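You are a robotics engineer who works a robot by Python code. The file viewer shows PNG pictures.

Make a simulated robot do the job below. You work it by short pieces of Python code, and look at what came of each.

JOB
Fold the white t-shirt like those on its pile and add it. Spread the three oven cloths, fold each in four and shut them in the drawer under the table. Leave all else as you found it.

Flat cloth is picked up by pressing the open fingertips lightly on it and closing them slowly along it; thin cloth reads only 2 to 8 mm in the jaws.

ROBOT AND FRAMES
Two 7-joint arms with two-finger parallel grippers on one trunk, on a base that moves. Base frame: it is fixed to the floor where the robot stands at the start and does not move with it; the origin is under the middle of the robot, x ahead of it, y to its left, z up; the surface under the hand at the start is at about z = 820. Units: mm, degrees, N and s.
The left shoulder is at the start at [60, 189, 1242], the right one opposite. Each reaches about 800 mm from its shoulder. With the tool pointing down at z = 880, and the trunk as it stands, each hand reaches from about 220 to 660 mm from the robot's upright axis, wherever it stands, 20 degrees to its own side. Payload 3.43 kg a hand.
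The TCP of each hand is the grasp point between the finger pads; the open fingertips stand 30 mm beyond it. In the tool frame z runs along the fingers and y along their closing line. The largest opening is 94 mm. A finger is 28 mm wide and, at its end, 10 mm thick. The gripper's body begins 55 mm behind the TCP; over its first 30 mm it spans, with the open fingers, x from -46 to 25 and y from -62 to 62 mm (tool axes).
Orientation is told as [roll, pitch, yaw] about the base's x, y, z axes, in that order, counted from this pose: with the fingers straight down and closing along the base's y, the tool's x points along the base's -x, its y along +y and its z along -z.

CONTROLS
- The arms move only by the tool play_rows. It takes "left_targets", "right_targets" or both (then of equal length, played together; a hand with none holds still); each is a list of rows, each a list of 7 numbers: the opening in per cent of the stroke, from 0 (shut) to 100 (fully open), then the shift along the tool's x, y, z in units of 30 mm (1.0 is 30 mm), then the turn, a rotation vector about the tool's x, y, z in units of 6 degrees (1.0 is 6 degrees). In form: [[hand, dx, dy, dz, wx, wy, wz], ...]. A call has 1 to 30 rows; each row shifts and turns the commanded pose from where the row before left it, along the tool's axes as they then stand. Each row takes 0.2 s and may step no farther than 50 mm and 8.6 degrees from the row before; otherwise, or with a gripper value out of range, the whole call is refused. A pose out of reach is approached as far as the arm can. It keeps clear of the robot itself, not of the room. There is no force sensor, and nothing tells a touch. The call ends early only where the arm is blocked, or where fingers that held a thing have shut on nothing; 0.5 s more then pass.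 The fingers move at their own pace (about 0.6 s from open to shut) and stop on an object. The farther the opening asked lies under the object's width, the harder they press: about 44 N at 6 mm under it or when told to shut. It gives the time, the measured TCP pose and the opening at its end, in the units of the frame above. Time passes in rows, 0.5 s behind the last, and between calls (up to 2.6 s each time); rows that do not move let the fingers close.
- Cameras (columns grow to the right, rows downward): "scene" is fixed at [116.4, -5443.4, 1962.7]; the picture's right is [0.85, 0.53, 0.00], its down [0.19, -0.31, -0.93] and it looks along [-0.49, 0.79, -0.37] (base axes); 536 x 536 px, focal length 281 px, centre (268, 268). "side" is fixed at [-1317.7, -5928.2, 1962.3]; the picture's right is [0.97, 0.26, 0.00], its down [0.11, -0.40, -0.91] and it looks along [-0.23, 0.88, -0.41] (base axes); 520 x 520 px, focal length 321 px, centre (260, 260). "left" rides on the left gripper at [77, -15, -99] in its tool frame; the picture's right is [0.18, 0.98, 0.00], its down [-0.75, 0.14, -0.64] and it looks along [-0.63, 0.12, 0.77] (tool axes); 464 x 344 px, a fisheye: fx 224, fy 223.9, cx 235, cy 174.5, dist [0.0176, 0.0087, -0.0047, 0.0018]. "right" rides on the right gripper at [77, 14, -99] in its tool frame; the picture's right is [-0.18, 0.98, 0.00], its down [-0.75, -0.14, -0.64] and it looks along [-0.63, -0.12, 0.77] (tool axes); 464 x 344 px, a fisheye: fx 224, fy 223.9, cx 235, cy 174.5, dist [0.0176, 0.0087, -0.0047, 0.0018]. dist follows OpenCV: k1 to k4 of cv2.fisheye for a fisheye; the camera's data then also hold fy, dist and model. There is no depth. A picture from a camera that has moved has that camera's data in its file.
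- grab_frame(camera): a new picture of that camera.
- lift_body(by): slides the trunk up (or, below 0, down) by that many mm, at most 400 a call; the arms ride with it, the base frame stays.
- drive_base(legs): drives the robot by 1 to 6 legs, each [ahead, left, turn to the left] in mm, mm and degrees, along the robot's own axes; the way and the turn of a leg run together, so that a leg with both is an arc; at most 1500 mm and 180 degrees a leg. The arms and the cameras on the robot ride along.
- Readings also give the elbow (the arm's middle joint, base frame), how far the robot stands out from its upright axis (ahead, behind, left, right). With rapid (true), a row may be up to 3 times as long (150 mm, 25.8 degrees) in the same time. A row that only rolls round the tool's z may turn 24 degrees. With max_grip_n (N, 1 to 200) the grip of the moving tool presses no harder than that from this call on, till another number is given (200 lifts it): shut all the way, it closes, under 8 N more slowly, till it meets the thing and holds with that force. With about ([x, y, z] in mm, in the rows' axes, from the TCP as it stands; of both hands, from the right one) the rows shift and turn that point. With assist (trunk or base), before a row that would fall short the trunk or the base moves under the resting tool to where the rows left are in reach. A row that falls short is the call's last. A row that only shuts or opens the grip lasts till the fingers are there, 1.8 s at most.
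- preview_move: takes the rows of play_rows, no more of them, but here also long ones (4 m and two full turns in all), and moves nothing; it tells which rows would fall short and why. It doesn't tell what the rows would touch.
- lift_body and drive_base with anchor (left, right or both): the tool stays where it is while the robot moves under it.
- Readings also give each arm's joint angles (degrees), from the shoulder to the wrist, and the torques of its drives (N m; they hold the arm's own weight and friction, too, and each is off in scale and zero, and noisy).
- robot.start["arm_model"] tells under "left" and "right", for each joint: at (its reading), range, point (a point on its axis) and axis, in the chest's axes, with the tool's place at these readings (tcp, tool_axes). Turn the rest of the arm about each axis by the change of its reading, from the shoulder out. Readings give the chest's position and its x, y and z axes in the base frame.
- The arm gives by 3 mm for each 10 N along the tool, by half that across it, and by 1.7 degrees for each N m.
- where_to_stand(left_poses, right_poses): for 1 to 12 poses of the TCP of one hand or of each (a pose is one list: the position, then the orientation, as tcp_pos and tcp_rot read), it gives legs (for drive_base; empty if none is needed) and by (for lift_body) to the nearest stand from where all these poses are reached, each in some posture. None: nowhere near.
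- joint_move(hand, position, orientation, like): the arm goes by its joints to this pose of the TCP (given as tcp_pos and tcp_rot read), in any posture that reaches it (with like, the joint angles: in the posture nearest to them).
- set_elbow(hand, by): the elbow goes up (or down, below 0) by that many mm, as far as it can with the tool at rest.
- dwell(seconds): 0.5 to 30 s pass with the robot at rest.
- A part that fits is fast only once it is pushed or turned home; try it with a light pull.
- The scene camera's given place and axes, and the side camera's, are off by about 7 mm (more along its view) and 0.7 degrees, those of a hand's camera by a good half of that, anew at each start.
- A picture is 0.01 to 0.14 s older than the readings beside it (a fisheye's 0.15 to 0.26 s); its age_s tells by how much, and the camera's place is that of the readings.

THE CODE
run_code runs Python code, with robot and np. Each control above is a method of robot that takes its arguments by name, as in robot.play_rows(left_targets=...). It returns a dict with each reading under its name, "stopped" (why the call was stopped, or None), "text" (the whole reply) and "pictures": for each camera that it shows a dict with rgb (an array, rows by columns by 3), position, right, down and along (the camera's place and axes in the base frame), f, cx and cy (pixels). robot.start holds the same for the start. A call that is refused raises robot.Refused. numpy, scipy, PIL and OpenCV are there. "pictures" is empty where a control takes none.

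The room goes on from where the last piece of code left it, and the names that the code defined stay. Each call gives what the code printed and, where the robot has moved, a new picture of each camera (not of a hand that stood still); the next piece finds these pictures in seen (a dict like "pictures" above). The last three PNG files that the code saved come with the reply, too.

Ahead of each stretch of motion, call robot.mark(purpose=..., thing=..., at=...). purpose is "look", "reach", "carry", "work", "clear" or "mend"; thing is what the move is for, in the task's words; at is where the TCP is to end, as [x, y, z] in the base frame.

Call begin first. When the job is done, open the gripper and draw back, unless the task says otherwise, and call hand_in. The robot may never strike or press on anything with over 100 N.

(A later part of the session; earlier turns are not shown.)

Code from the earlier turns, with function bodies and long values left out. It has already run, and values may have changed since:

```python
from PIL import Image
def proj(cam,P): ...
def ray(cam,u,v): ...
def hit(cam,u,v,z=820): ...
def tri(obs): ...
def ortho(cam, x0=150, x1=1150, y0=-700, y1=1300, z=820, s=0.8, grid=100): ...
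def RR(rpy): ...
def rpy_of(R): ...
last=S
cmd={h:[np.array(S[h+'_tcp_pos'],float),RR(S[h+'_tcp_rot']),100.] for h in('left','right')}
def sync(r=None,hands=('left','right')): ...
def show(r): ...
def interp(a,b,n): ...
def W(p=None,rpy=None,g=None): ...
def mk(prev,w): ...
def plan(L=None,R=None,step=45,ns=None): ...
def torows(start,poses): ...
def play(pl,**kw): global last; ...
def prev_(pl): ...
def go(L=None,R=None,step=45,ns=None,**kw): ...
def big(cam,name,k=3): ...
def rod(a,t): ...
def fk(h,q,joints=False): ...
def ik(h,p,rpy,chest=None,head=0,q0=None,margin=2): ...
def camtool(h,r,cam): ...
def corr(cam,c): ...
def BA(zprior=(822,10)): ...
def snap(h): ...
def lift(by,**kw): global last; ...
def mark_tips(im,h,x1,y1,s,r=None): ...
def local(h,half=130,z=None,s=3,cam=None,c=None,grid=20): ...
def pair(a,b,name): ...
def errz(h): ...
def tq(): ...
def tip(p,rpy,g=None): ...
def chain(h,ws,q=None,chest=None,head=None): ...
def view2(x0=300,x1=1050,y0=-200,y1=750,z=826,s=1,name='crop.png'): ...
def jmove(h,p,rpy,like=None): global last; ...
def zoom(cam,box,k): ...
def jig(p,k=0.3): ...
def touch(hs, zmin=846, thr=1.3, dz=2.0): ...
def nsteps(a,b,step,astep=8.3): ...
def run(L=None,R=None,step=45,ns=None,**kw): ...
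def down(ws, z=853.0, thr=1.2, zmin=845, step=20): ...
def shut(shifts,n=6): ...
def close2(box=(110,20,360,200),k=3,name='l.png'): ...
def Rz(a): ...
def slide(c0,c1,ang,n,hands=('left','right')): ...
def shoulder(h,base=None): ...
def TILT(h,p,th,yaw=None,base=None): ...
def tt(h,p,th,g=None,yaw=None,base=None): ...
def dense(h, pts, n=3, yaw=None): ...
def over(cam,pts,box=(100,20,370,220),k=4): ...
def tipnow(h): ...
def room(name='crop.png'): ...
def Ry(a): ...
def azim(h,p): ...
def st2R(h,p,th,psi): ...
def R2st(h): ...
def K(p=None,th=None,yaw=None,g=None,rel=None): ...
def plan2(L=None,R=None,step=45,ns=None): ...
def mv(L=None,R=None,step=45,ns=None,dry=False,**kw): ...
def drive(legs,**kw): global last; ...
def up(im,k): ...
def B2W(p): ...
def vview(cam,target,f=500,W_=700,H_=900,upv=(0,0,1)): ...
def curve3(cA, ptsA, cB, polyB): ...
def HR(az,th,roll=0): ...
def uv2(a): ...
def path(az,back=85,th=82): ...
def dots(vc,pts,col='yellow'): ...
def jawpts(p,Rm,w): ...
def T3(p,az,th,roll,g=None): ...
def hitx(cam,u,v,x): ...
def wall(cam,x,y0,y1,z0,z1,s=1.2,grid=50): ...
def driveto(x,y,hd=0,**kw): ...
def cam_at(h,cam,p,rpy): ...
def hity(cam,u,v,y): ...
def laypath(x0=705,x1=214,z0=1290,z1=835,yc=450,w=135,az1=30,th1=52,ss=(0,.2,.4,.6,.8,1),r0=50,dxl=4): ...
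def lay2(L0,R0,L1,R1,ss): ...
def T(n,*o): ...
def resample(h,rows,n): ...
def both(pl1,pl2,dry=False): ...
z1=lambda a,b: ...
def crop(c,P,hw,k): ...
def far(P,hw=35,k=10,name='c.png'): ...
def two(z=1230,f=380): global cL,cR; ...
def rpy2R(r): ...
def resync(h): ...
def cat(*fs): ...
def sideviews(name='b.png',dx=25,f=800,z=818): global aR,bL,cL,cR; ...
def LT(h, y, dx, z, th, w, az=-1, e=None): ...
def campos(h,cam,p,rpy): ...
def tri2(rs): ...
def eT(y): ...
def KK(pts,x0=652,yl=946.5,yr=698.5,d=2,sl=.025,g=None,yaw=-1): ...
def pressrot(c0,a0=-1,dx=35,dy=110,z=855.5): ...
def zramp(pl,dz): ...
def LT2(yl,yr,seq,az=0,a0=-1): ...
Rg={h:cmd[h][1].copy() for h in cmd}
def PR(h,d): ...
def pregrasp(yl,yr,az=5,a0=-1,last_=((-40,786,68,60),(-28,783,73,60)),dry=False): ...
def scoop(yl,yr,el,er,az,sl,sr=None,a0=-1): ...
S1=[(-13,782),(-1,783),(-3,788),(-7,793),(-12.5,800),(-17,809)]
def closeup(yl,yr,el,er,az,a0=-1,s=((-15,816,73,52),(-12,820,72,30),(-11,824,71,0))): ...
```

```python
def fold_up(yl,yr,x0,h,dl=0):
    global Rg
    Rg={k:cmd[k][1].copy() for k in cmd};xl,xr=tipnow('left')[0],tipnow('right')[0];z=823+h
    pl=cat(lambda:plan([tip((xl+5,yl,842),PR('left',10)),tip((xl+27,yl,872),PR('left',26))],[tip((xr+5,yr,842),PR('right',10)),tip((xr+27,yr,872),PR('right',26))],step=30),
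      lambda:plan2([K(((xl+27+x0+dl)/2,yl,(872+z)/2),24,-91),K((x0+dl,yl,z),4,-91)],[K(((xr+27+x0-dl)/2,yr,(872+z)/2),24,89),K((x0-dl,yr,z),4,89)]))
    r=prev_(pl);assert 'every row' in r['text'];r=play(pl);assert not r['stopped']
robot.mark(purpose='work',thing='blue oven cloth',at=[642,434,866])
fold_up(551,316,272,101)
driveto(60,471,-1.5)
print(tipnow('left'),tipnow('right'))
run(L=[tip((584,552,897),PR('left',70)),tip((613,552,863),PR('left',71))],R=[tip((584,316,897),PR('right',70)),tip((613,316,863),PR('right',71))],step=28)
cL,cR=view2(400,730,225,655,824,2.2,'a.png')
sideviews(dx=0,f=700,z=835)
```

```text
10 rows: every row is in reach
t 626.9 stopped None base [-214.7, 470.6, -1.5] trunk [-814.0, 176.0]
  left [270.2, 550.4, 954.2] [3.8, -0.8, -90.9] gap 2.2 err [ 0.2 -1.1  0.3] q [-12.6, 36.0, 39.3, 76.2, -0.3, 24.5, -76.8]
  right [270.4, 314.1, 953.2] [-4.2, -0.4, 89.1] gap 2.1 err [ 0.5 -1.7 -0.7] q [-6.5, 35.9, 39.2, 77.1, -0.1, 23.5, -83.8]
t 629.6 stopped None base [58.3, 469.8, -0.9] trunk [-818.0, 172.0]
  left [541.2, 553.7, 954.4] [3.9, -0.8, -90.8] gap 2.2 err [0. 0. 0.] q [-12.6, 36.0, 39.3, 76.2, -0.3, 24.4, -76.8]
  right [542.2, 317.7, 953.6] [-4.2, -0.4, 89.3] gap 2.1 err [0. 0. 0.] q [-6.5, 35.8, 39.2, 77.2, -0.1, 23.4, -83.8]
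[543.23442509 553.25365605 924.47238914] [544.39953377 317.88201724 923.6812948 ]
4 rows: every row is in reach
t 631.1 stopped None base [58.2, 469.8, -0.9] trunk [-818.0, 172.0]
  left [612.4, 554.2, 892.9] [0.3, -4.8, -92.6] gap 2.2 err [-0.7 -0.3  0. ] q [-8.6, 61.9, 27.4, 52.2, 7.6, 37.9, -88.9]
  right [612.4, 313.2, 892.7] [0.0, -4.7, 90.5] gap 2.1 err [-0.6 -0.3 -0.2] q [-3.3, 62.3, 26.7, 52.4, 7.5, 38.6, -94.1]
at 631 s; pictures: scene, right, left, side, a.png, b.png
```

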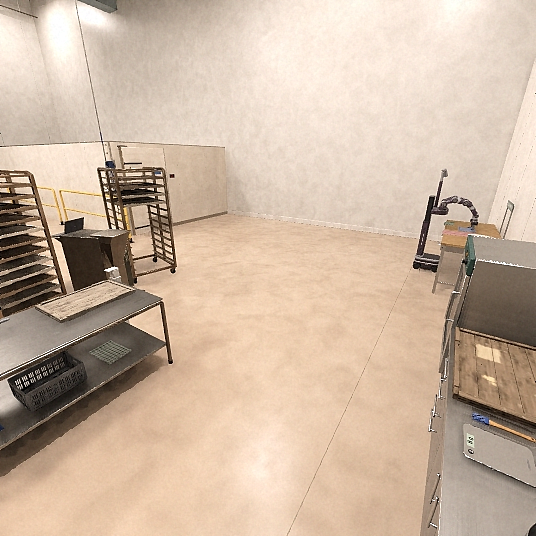

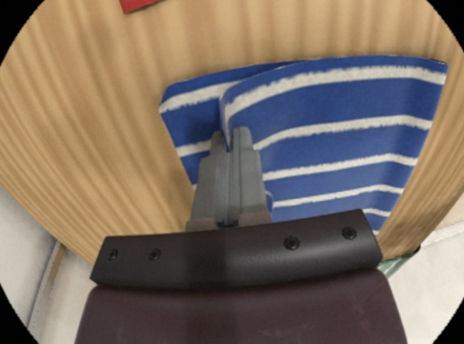

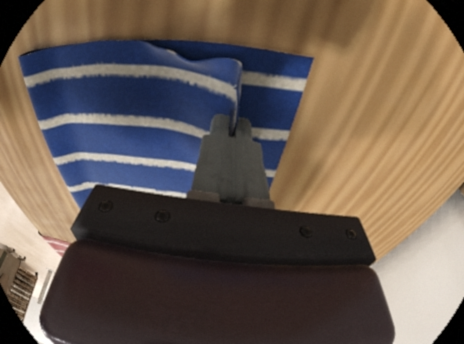

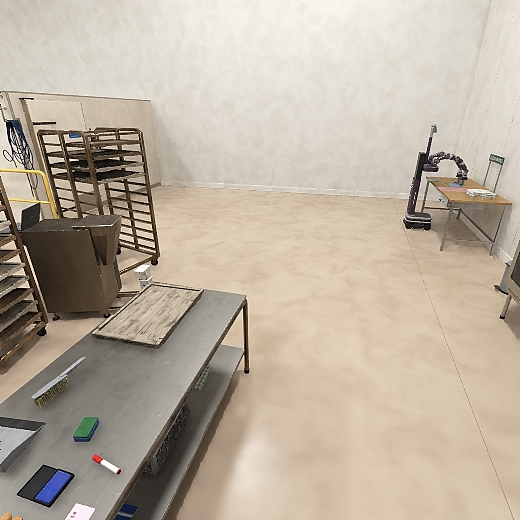

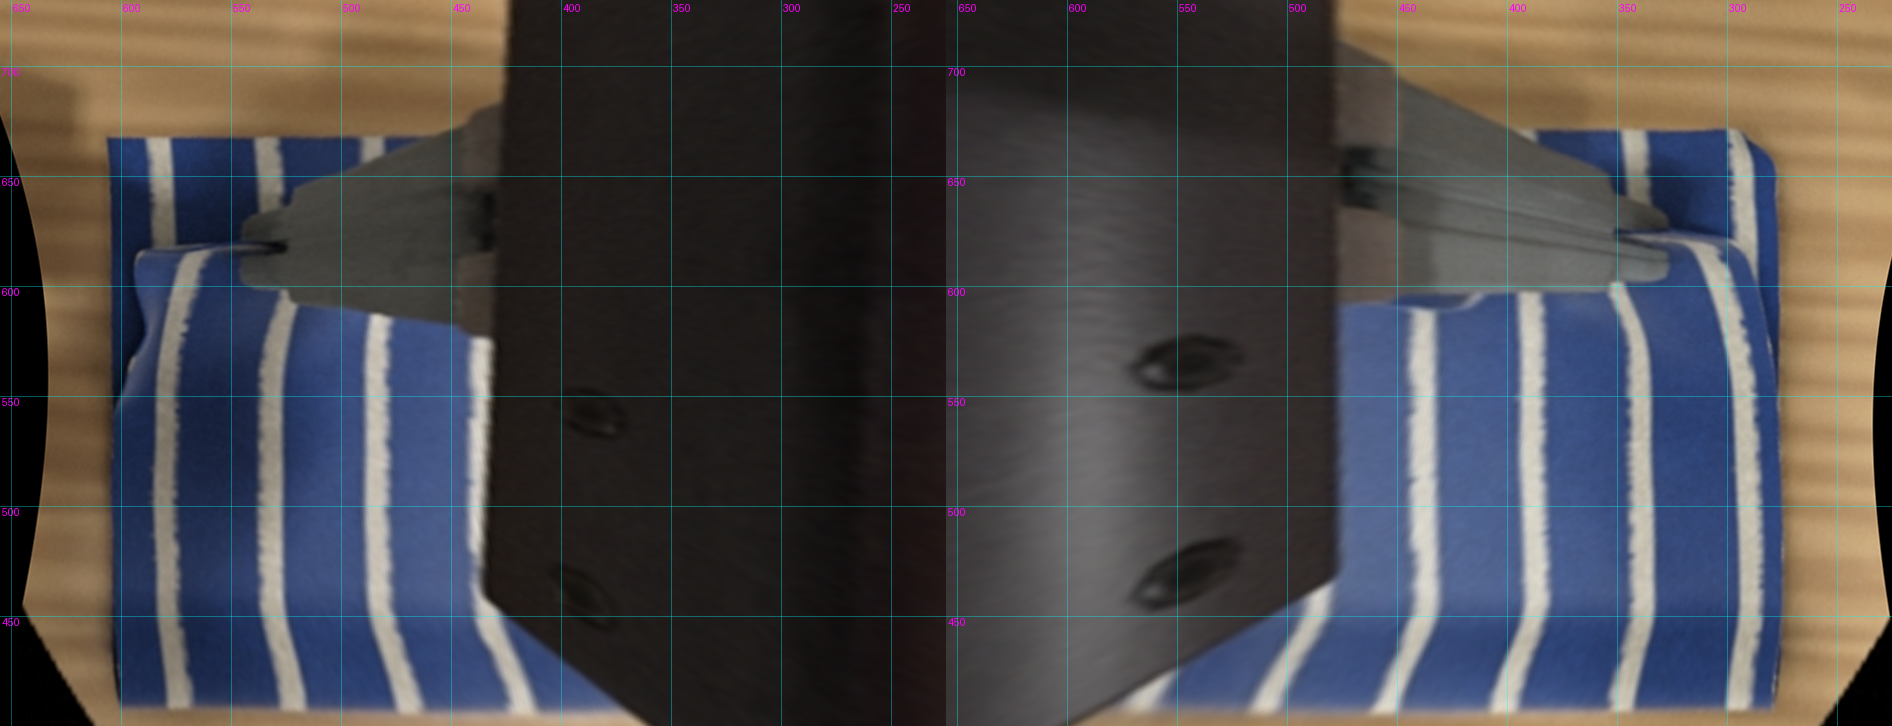

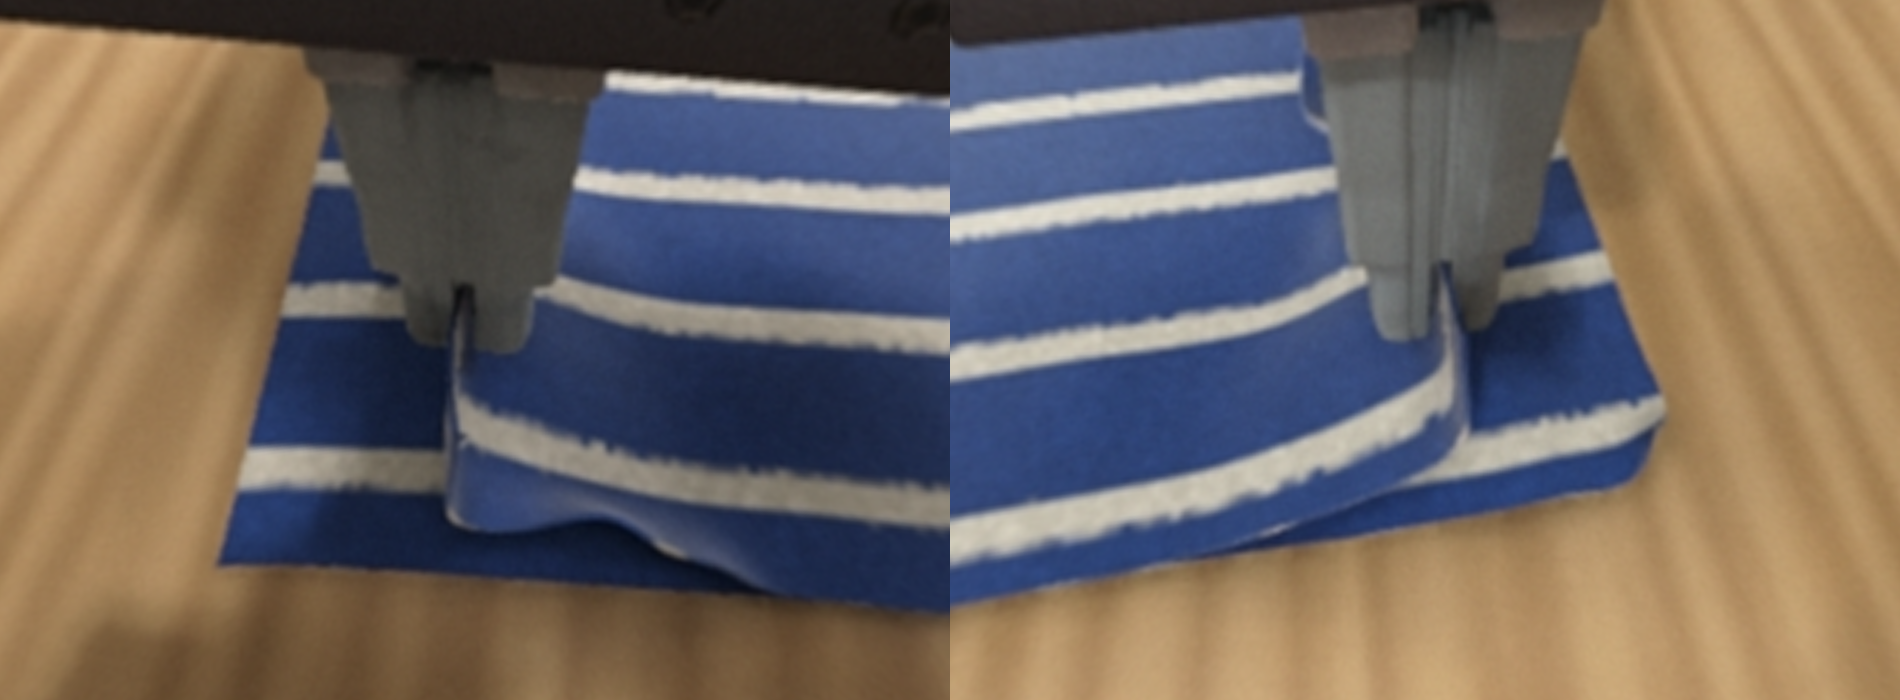

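```python
run(L=[tip((630,553.5,847),PR('left',71)),tip((643,554,837),PR('left',70))],R=[tip((632,314.5,847),PR('right',71)),tip((646,314,837),PR('right',70))],step=20)
cL,cR=view2(400,730,225,655,825,2.2,'a.png')
b=vview(cL,(630,480,830),f=1100,W_=950,H_=700);a=vview(cR,(630,400,830),f=1100,W_=950,H_=700)
im=Image.new('RGB',(1900,700));im.paste(Image.fromarray(b['rgb']),(0,0));im.paste(Image.fromarray(a['rgb']),(950,0));im.save('b.png')
```

```text
3 rows: every row is in reach
t 632.6 stopped None base [58.2, 469.8, -0.9] trunk [-818.0, 172.0]
  left [642.1, 556.3, 867.0] [1.0, -4.6, -92.6] gap 2.2 err [-0.5 -0.2  0.1] q [-7.9, 73.9, 20.5, 41.5, 6.6, 42.5, -88.3]
  right [645.1, 311.5, 866.9] [-1.0, -4.7, 90.6] gap 2.1 err [-0.4 -0.   0. ] q [-3.0, 75.2, 19.2, 40.8, 6.7, 43.8, -93.5]
at 633 s; pictures: scene, right, left, side, a.png, b.png
```

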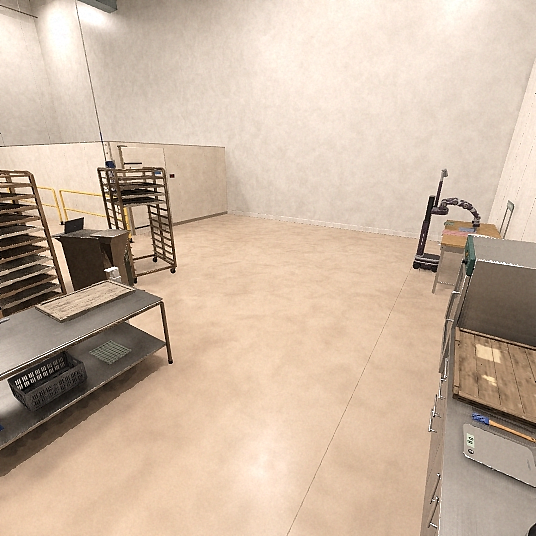

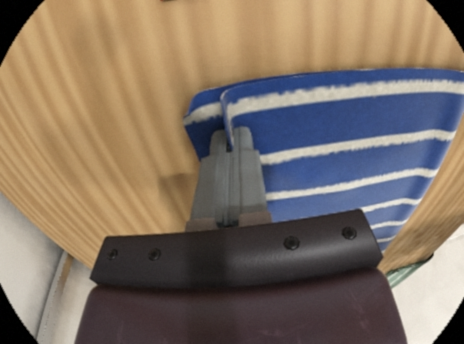

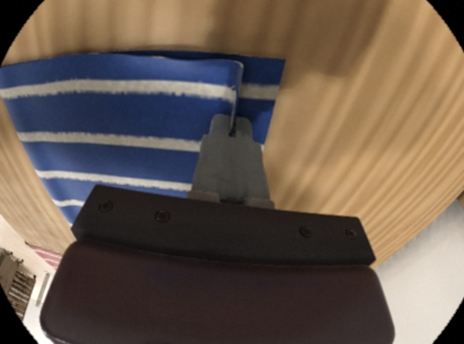

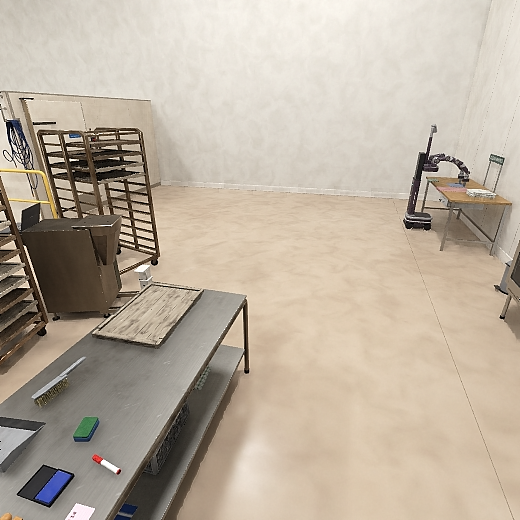

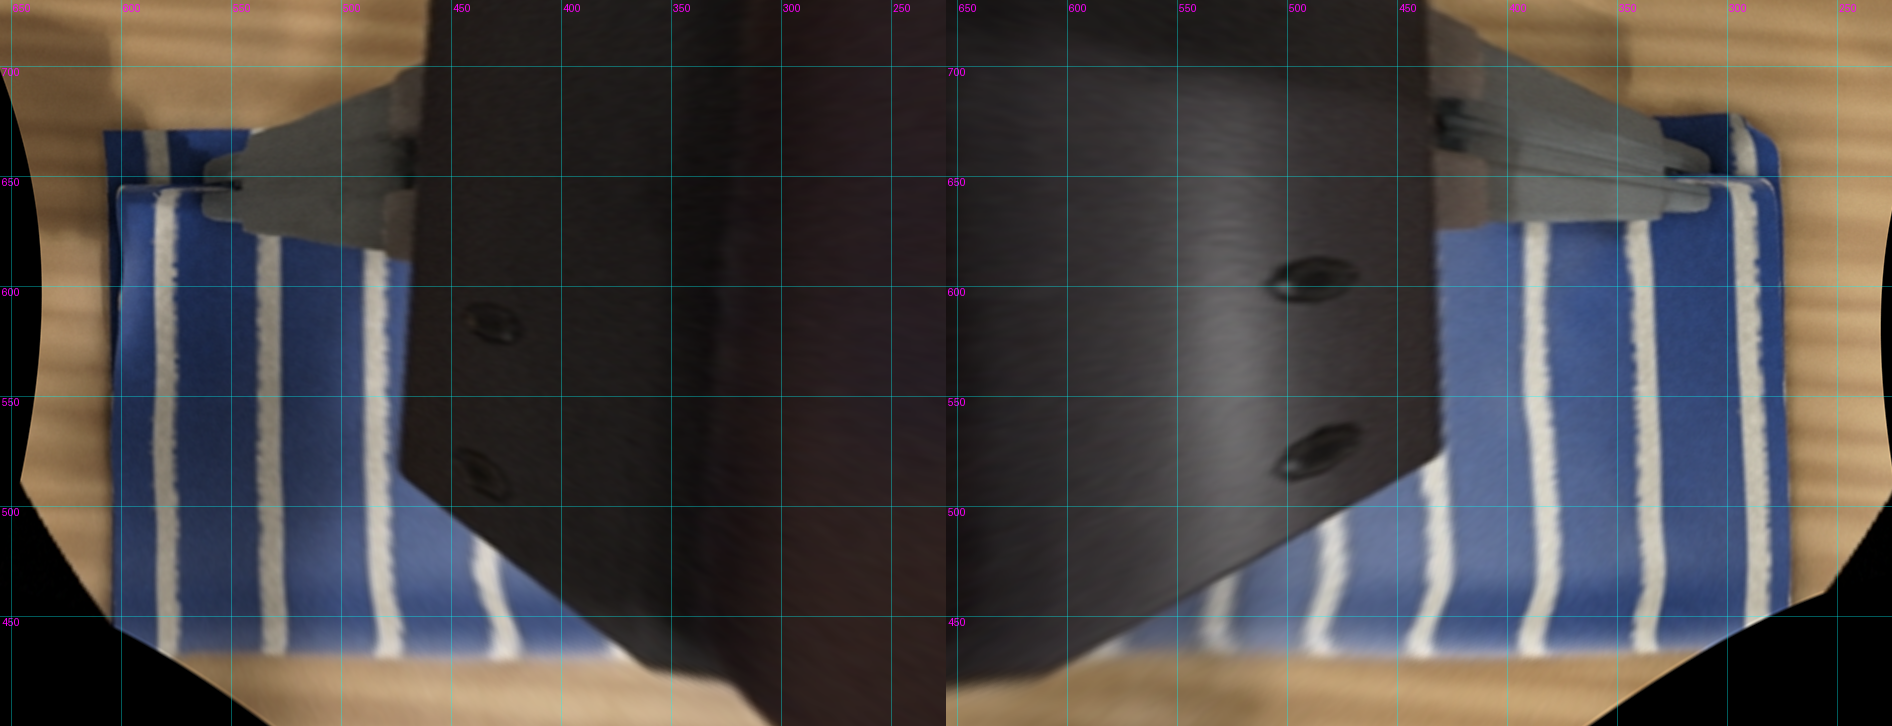

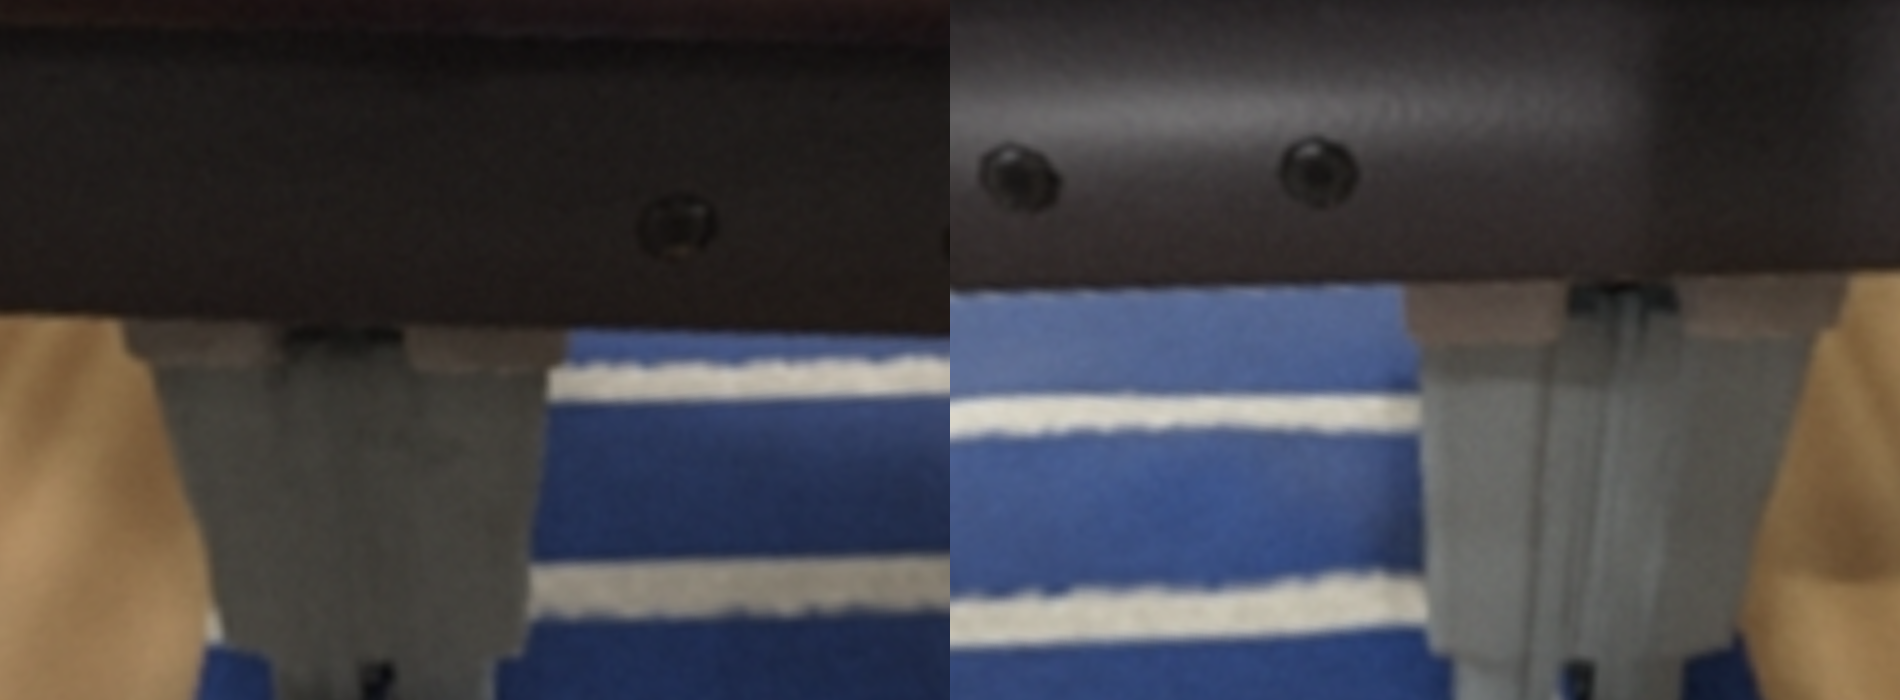

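```python
def letgo(xl,yl,xr,yr,z,back=(-20,-20),up=925):
    run(L=[tip((xl+2,yl,z),PR('left',68),32),tip((xl+30,yl,z+2),PR('left',63)),tip((xl+31,yl,z+28),PR('left',63)),W([xl+back[0],yl,up+30],[0,0,-91],32)],
        R=[tip((xr+2,yr,z),PR('right',68),32),tip((xr+30,yr,z+2),PR('right',63)),tip((xr+31,yr,z+28),PR('right',63)),W([xr+back[1],yr,up+30],[0,0,89],32)],step=[20,15,30,40],ns=[2,0,0,0])
robot.mark(purpose='clear',thing='blue oven cloth',at=[600,434,950])
letgo(645,554,649,314,837,back=(-70,-45))
cL,cR=view2(400,730,225,655,825,2.2,'a.png')
```

```text
8 rows: every row is in reach
t 634.7 stopped None base [58.2, 469.8, -0.9] trunk [-818.0, 172.0]
  left [574.4, 554.2, 954.9] [0.3, 0.1, -90.8] gap 29.7 err [-0.6  0.2 -0.1] q [-11.5, 44.6, 33.1, 66.3, -0.3, 35.7, -77.9]
  right [603.0, 313.6, 955.4] [-0.2, -0.1, 89.1] gap 30.0 err [-1.  -0.4  0.4] q [-5.3, 50.5, 28.4, 60.3, 0.2, 40.5, -85.0]
at 635 s; pictures: scene, right, left, side, a.png
```

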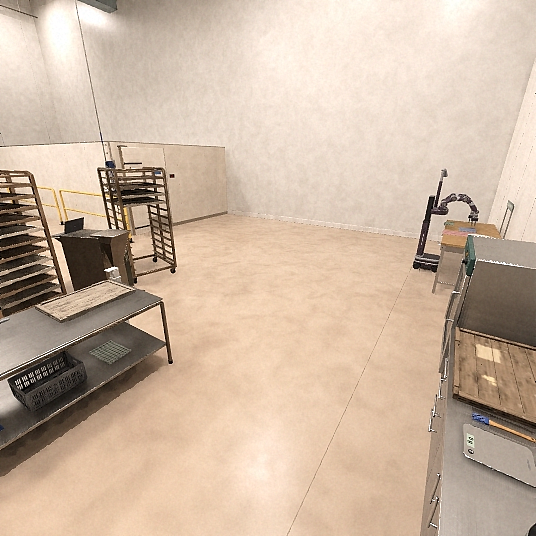

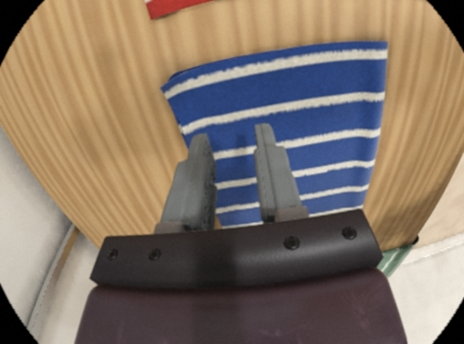

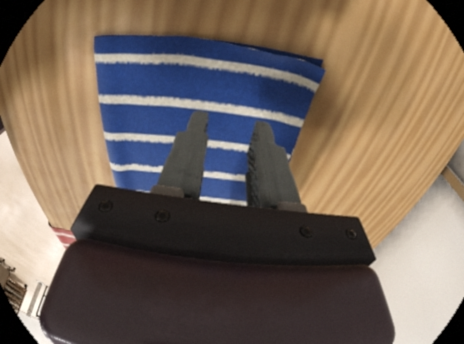

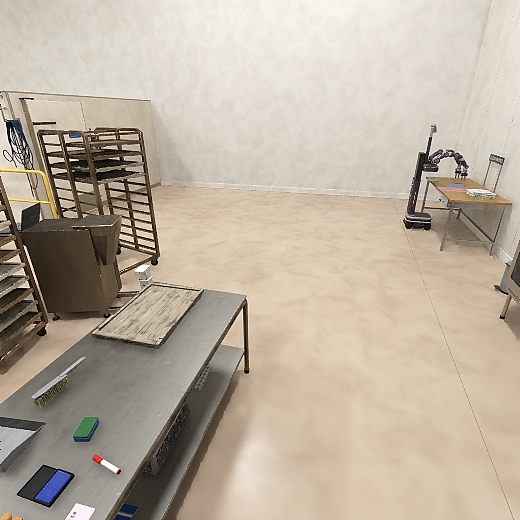

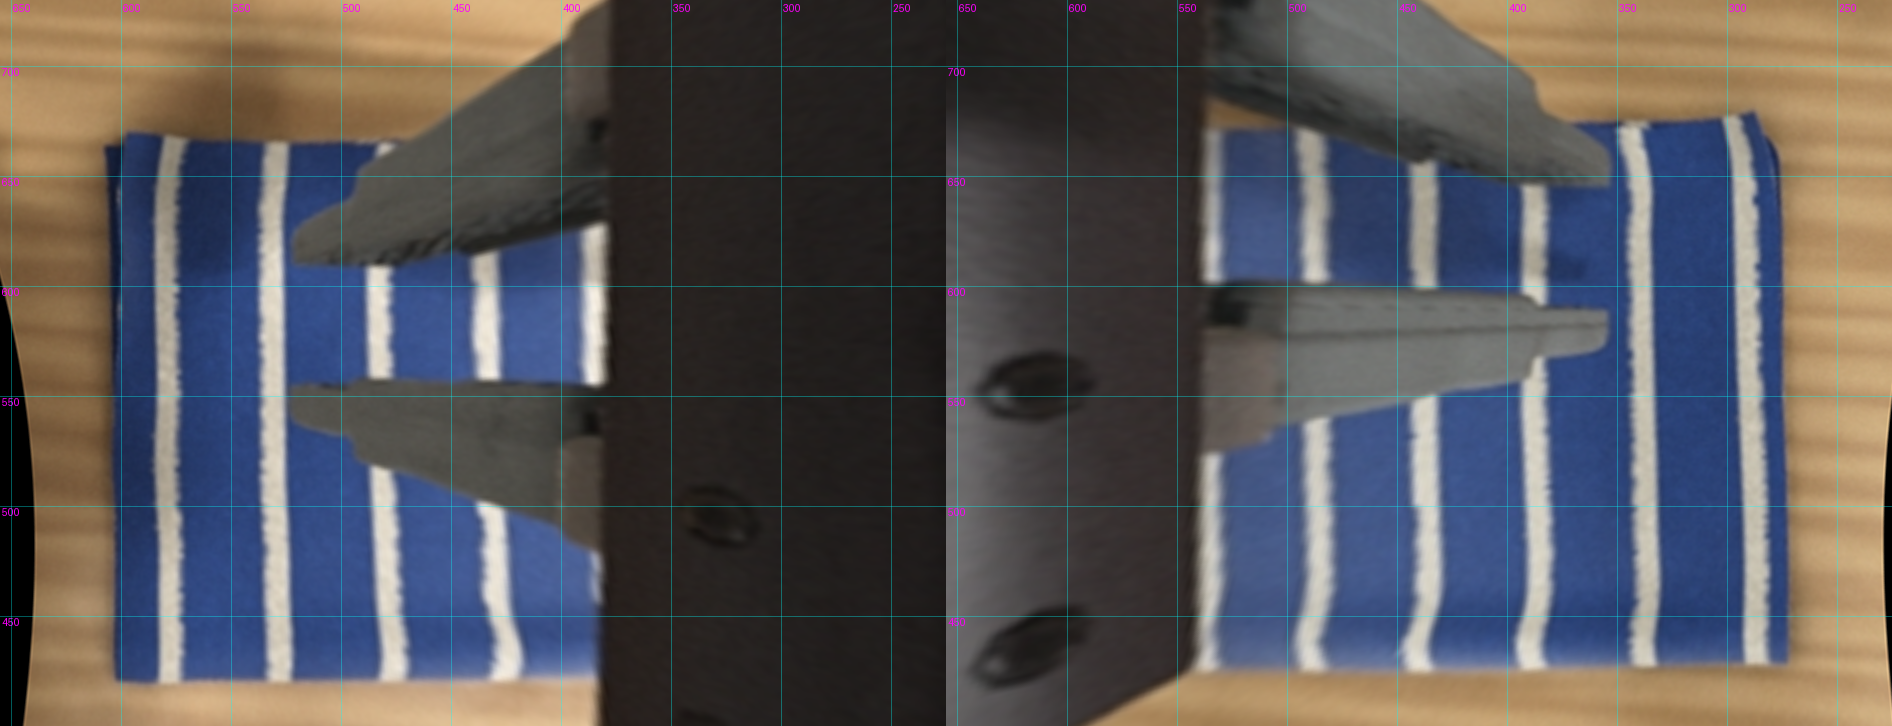

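```python
def pressrot(c0,a0=-1,dx=35,dy=110):
    pL=c0+(Rz(a0)@[-dx,dy,0])[:2];pR=c0+(Rz(a0)@[dx,-dy,0])[:2]
    run(L=[W([*pL,885],[0,0,-90+a0],100),W([*pL,861]),W([*pL,851])],R=[W([*pR,885],[0,0,90+a0],100),W([*pR,863]),W([*pR,853.3])],step=[30,25,6])
robot.mark(purpose='reach',thing='blue oven cloth',at=[547,439,856])
c0=np.array([547,439.]);pressrot(c0,1)
robot.mark(purpose='work',thing='blue oven cloth',at=[356,466,855])
assert 2<errz('left')<6.5 and 2<errz('right')<6.5
pl=zramp(slide(c0,np.array([484,468.]),-92,18),{'left':1,'right':-2.5});r=prev_(pl);assert 'every row' in r['text'];r=play(pl);assert not r['stopped']
driveto(-64,471,-0.9)
cL,cR=view2(160,580,290,640,825,2.2,'a.png')
```

```text
7 rows: every row is in reach
t 636.5 stopped None base [58.2, 469.9, -0.9] trunk [-818.0, 172.0]
  left [510.3, 548.3, 854.8] [0.4, 0.1, -89.0] gap 93.7 err [ 0.2 -0.1  3.8] q [-14.4, 50.9, 41.7, 68.3, -0.7, 18.7, -72.8]
  right [583.8, 329.7, 856.7] [-0.5, 0.0, 91.2] gap 93.5 err [-0.1  0.1  3.4] q [-7.5, 63.2, 30.4, 54.5, 0.0, 31.4, -84.8]
18 rows: every row is in reach
t 640.8 stopped None base [58.2, 469.8, -0.9] trunk [-818.0, 172.0]
  left [594.6, 501.3, 855.2] [0.1, 0.3, 179.4] gap 93.6 err [0.  0.2 3.2] q [-16.9, 69.3, 25.4, 47.9, -0.1, 37.1, -162.5]
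  right [372.7, 434.2, 854.8] [0.2, 0.0, -0.8] gap 93.4 err [-0.7 -0.7  4. ] q [-32.2, 39.9, 51.3, 87.4, 7.7, 1.2, 24.3]
t 642.3 stopped None base [-65.8, 465.1, -0.6] trunk [-818.0, 172.0]
  left [471.2, 504.0, 855.4] [0.1, 0.3, 179.2] gap 93.7 err [0. 0. 0.] q [-16.9, 69.6, 25.2, 47.6, 0.0, 37.3, -162.9]
  right [250.5, 437.6, 855.0] [0.3, -0.1, -0.7] gap 93.5 err [0. 0. 0.] q [-32.3, 40.2, 50.9, 87.3, 7.6, 1.4, 24.5]
at 642 s; pictures: scene, right, left, side, a.png
```

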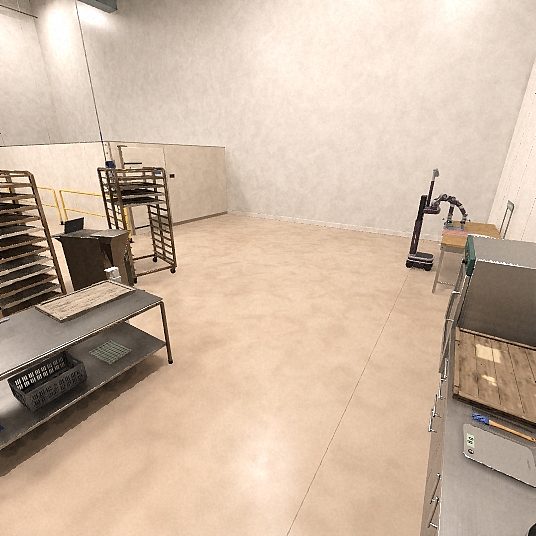

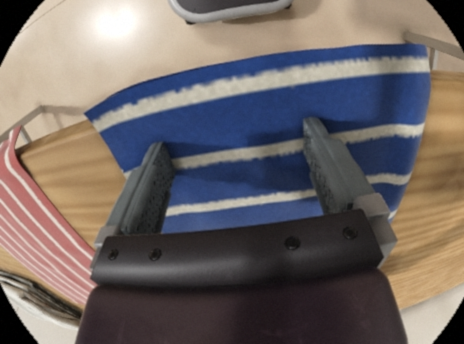

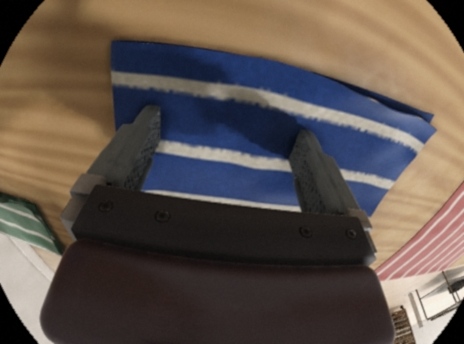

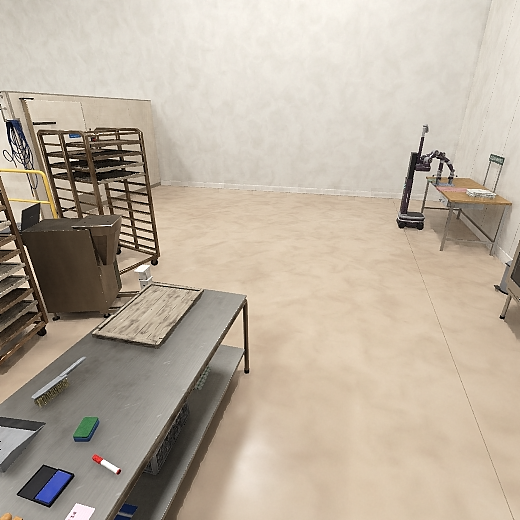

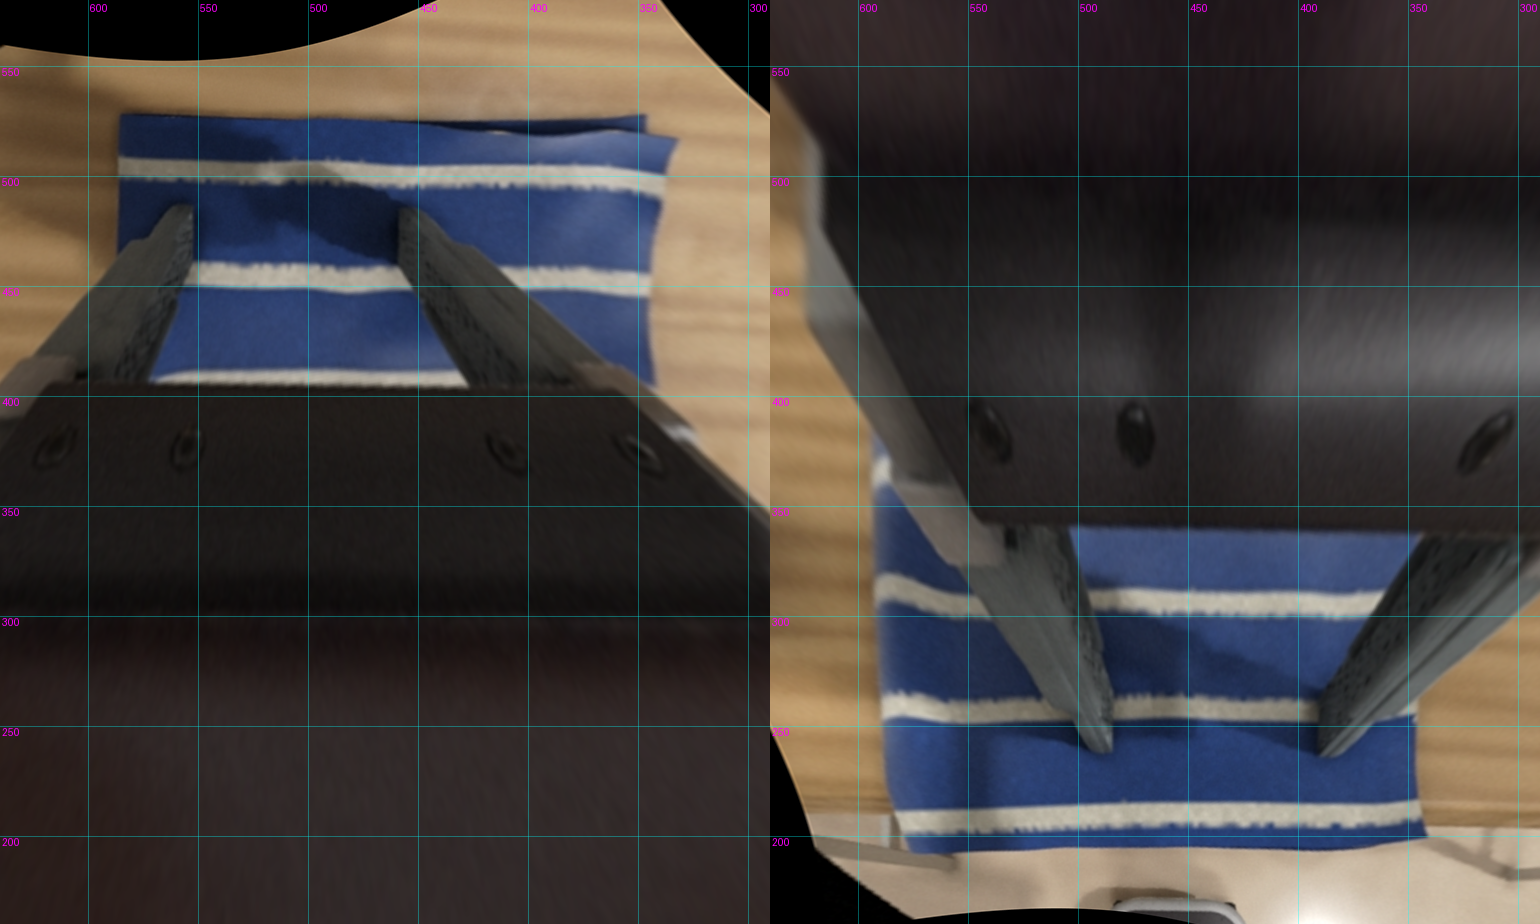

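```python
robot.mark(purpose='reach',thing='blue oven cloth',at=[180,467,835])
def liftoff(dx,yb):
    tl,tr=tipnow('left'),tipnow('right');bx=last['robot x, y, heading'][0]
    pl=cat(lambda:plan([W(cmd['left'][0]+[dx,0,0])],[W(cmd['right'][0]+[dx,0,0])],ns=[2]),
      lambda:plan2([K((tl[0]+dx,tl[1],855),0,None,100),K((bx+510,yb+85,925),2,-135,80),K((bx+487,yb+110,985),5,-91,64)],[K((tr[0]+dx+3,tr[1],855),0,None,100),K((bx+385,yb-65,925),2,45,80),K((bx+482,yb-100,985),5,89,64)],step=[30,45,45]))
    if dx==0: pl={h:v[2:] for h,v in pl.items()}
    r=prev_(pl);assert 'every row' in r['text'];r=play(pl);assert not r['stopped']
liftoff(-6,466)
driveto(-218,466,-1)
cL,cR=view2(150,600,290,650,825,2.2,'a.png')
```

```text
16 rows: every row is in reach
t 646.9 stopped None base [-65.7, 465.2, -0.6] trunk [-818.0, 172.0]
  left [418.3, 576.5, 1014.5] [4.8, -0.6, -91.2] gap 60.2 err [-0.3  0.  -0.4] q [-10.0, 26.9, 37.3, 82.0, -0.5, 28.8, -79.8]
  right [413.3, 365.7, 1014.4] [-4.7, -1.0, 89.2] gap 59.6 err [-0.3  0.2 -0.5] q [-12.6, 30.0, 31.6, 85.6, -0.2, 27.9, -77.2]
t 648.8 stopped None base [-220.9, 470.9, -1.6] trunk [-818.0, 172.0]
  left [263.9, 573.6, 1015.3] [4.9, -0.6, -91.7] gap 60.2 err [0. 0. 0.] q [-10.1, 26.8, 37.4, 82.1, -0.5, 28.8, -79.8]
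  right [256.8, 363.3, 1015.6] [-4.8, -1.0, 88.6] gap 59.6 err [0. 0. 0.] q [-12.6, 30.0, 31.6, 85.6, -0.2, 27.9, -77.2]
at 649 s; pictures: scene, right, left, side, a.png
```

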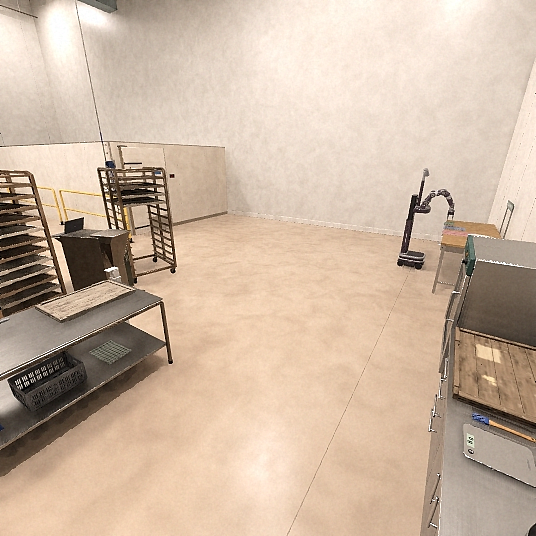

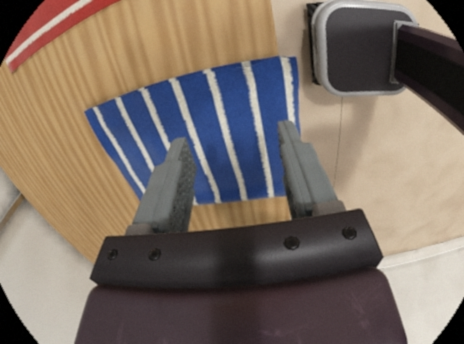

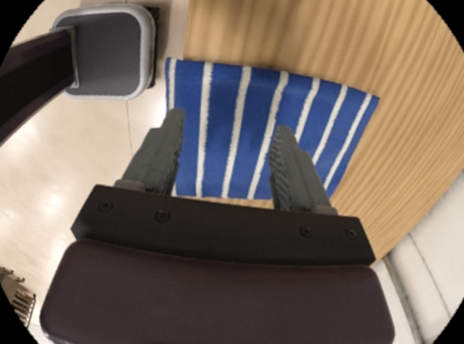

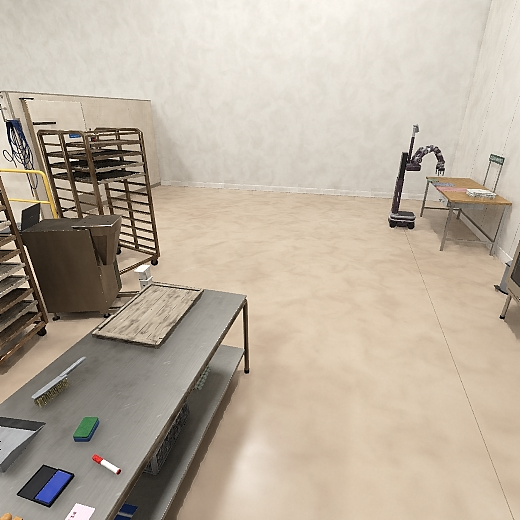

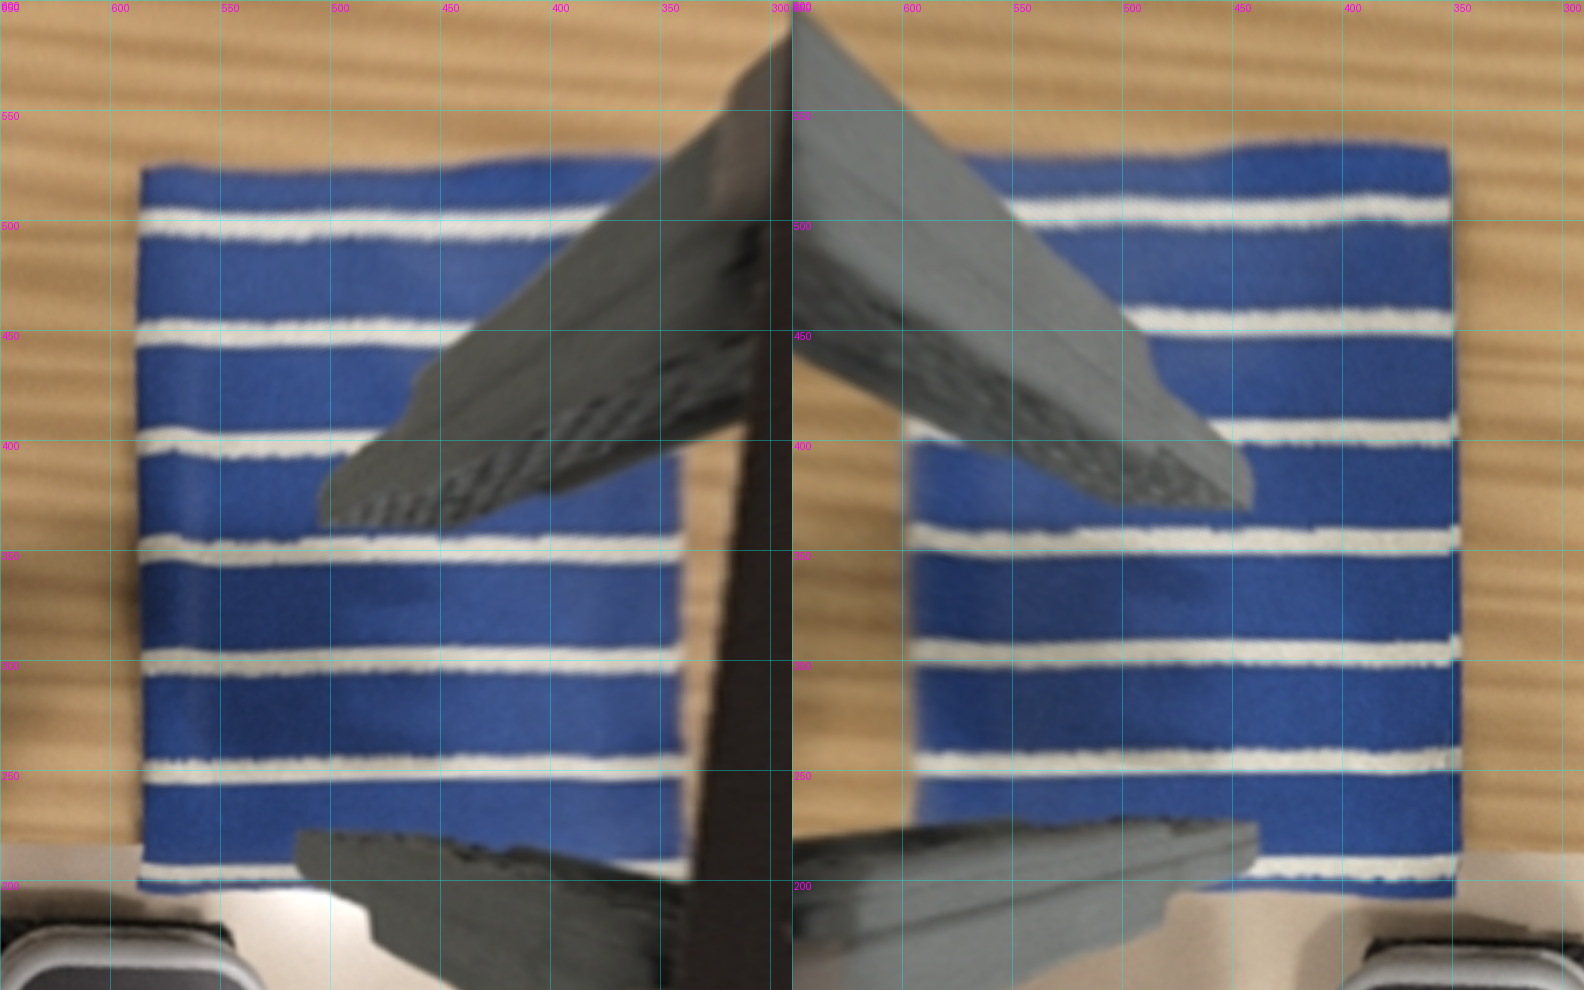

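```python
ok=pregrasp(553,381,az=11,last_=((-42,796,66,60),(-28,794,70,60)))
if ok is True: sideviews(dx=10,f=1000,z=815);old=(bL,aR)
```

```text
11 rows: every row is in reach
t 651.3 stopped None base [-220.8, 470.9, -1.6] trunk [-818.0, 172.0]
  left [173.6, 557.2, 831.6] [70.2, 0.1, -102.2] gap 60.2 err [ 1.   0.5 -0.9] q [-22.0, 64.2, 77.8, 58.4, 10.6, -90.4, -86.2]
  right [171.7, 377.2, 831.6] [-69.8, -0.1, 100.1] gap 59.6 err [ 1.3 -0.7 -0.9] q [-24.9, 64.7, 75.5, 59.9, 12.5, -89.5, -85.4]
[41.1, 573.0, 1167.9] [36.0, 367.0, 1169.0]
at 651 s; pictures: scene, right, left, side, b.png
```

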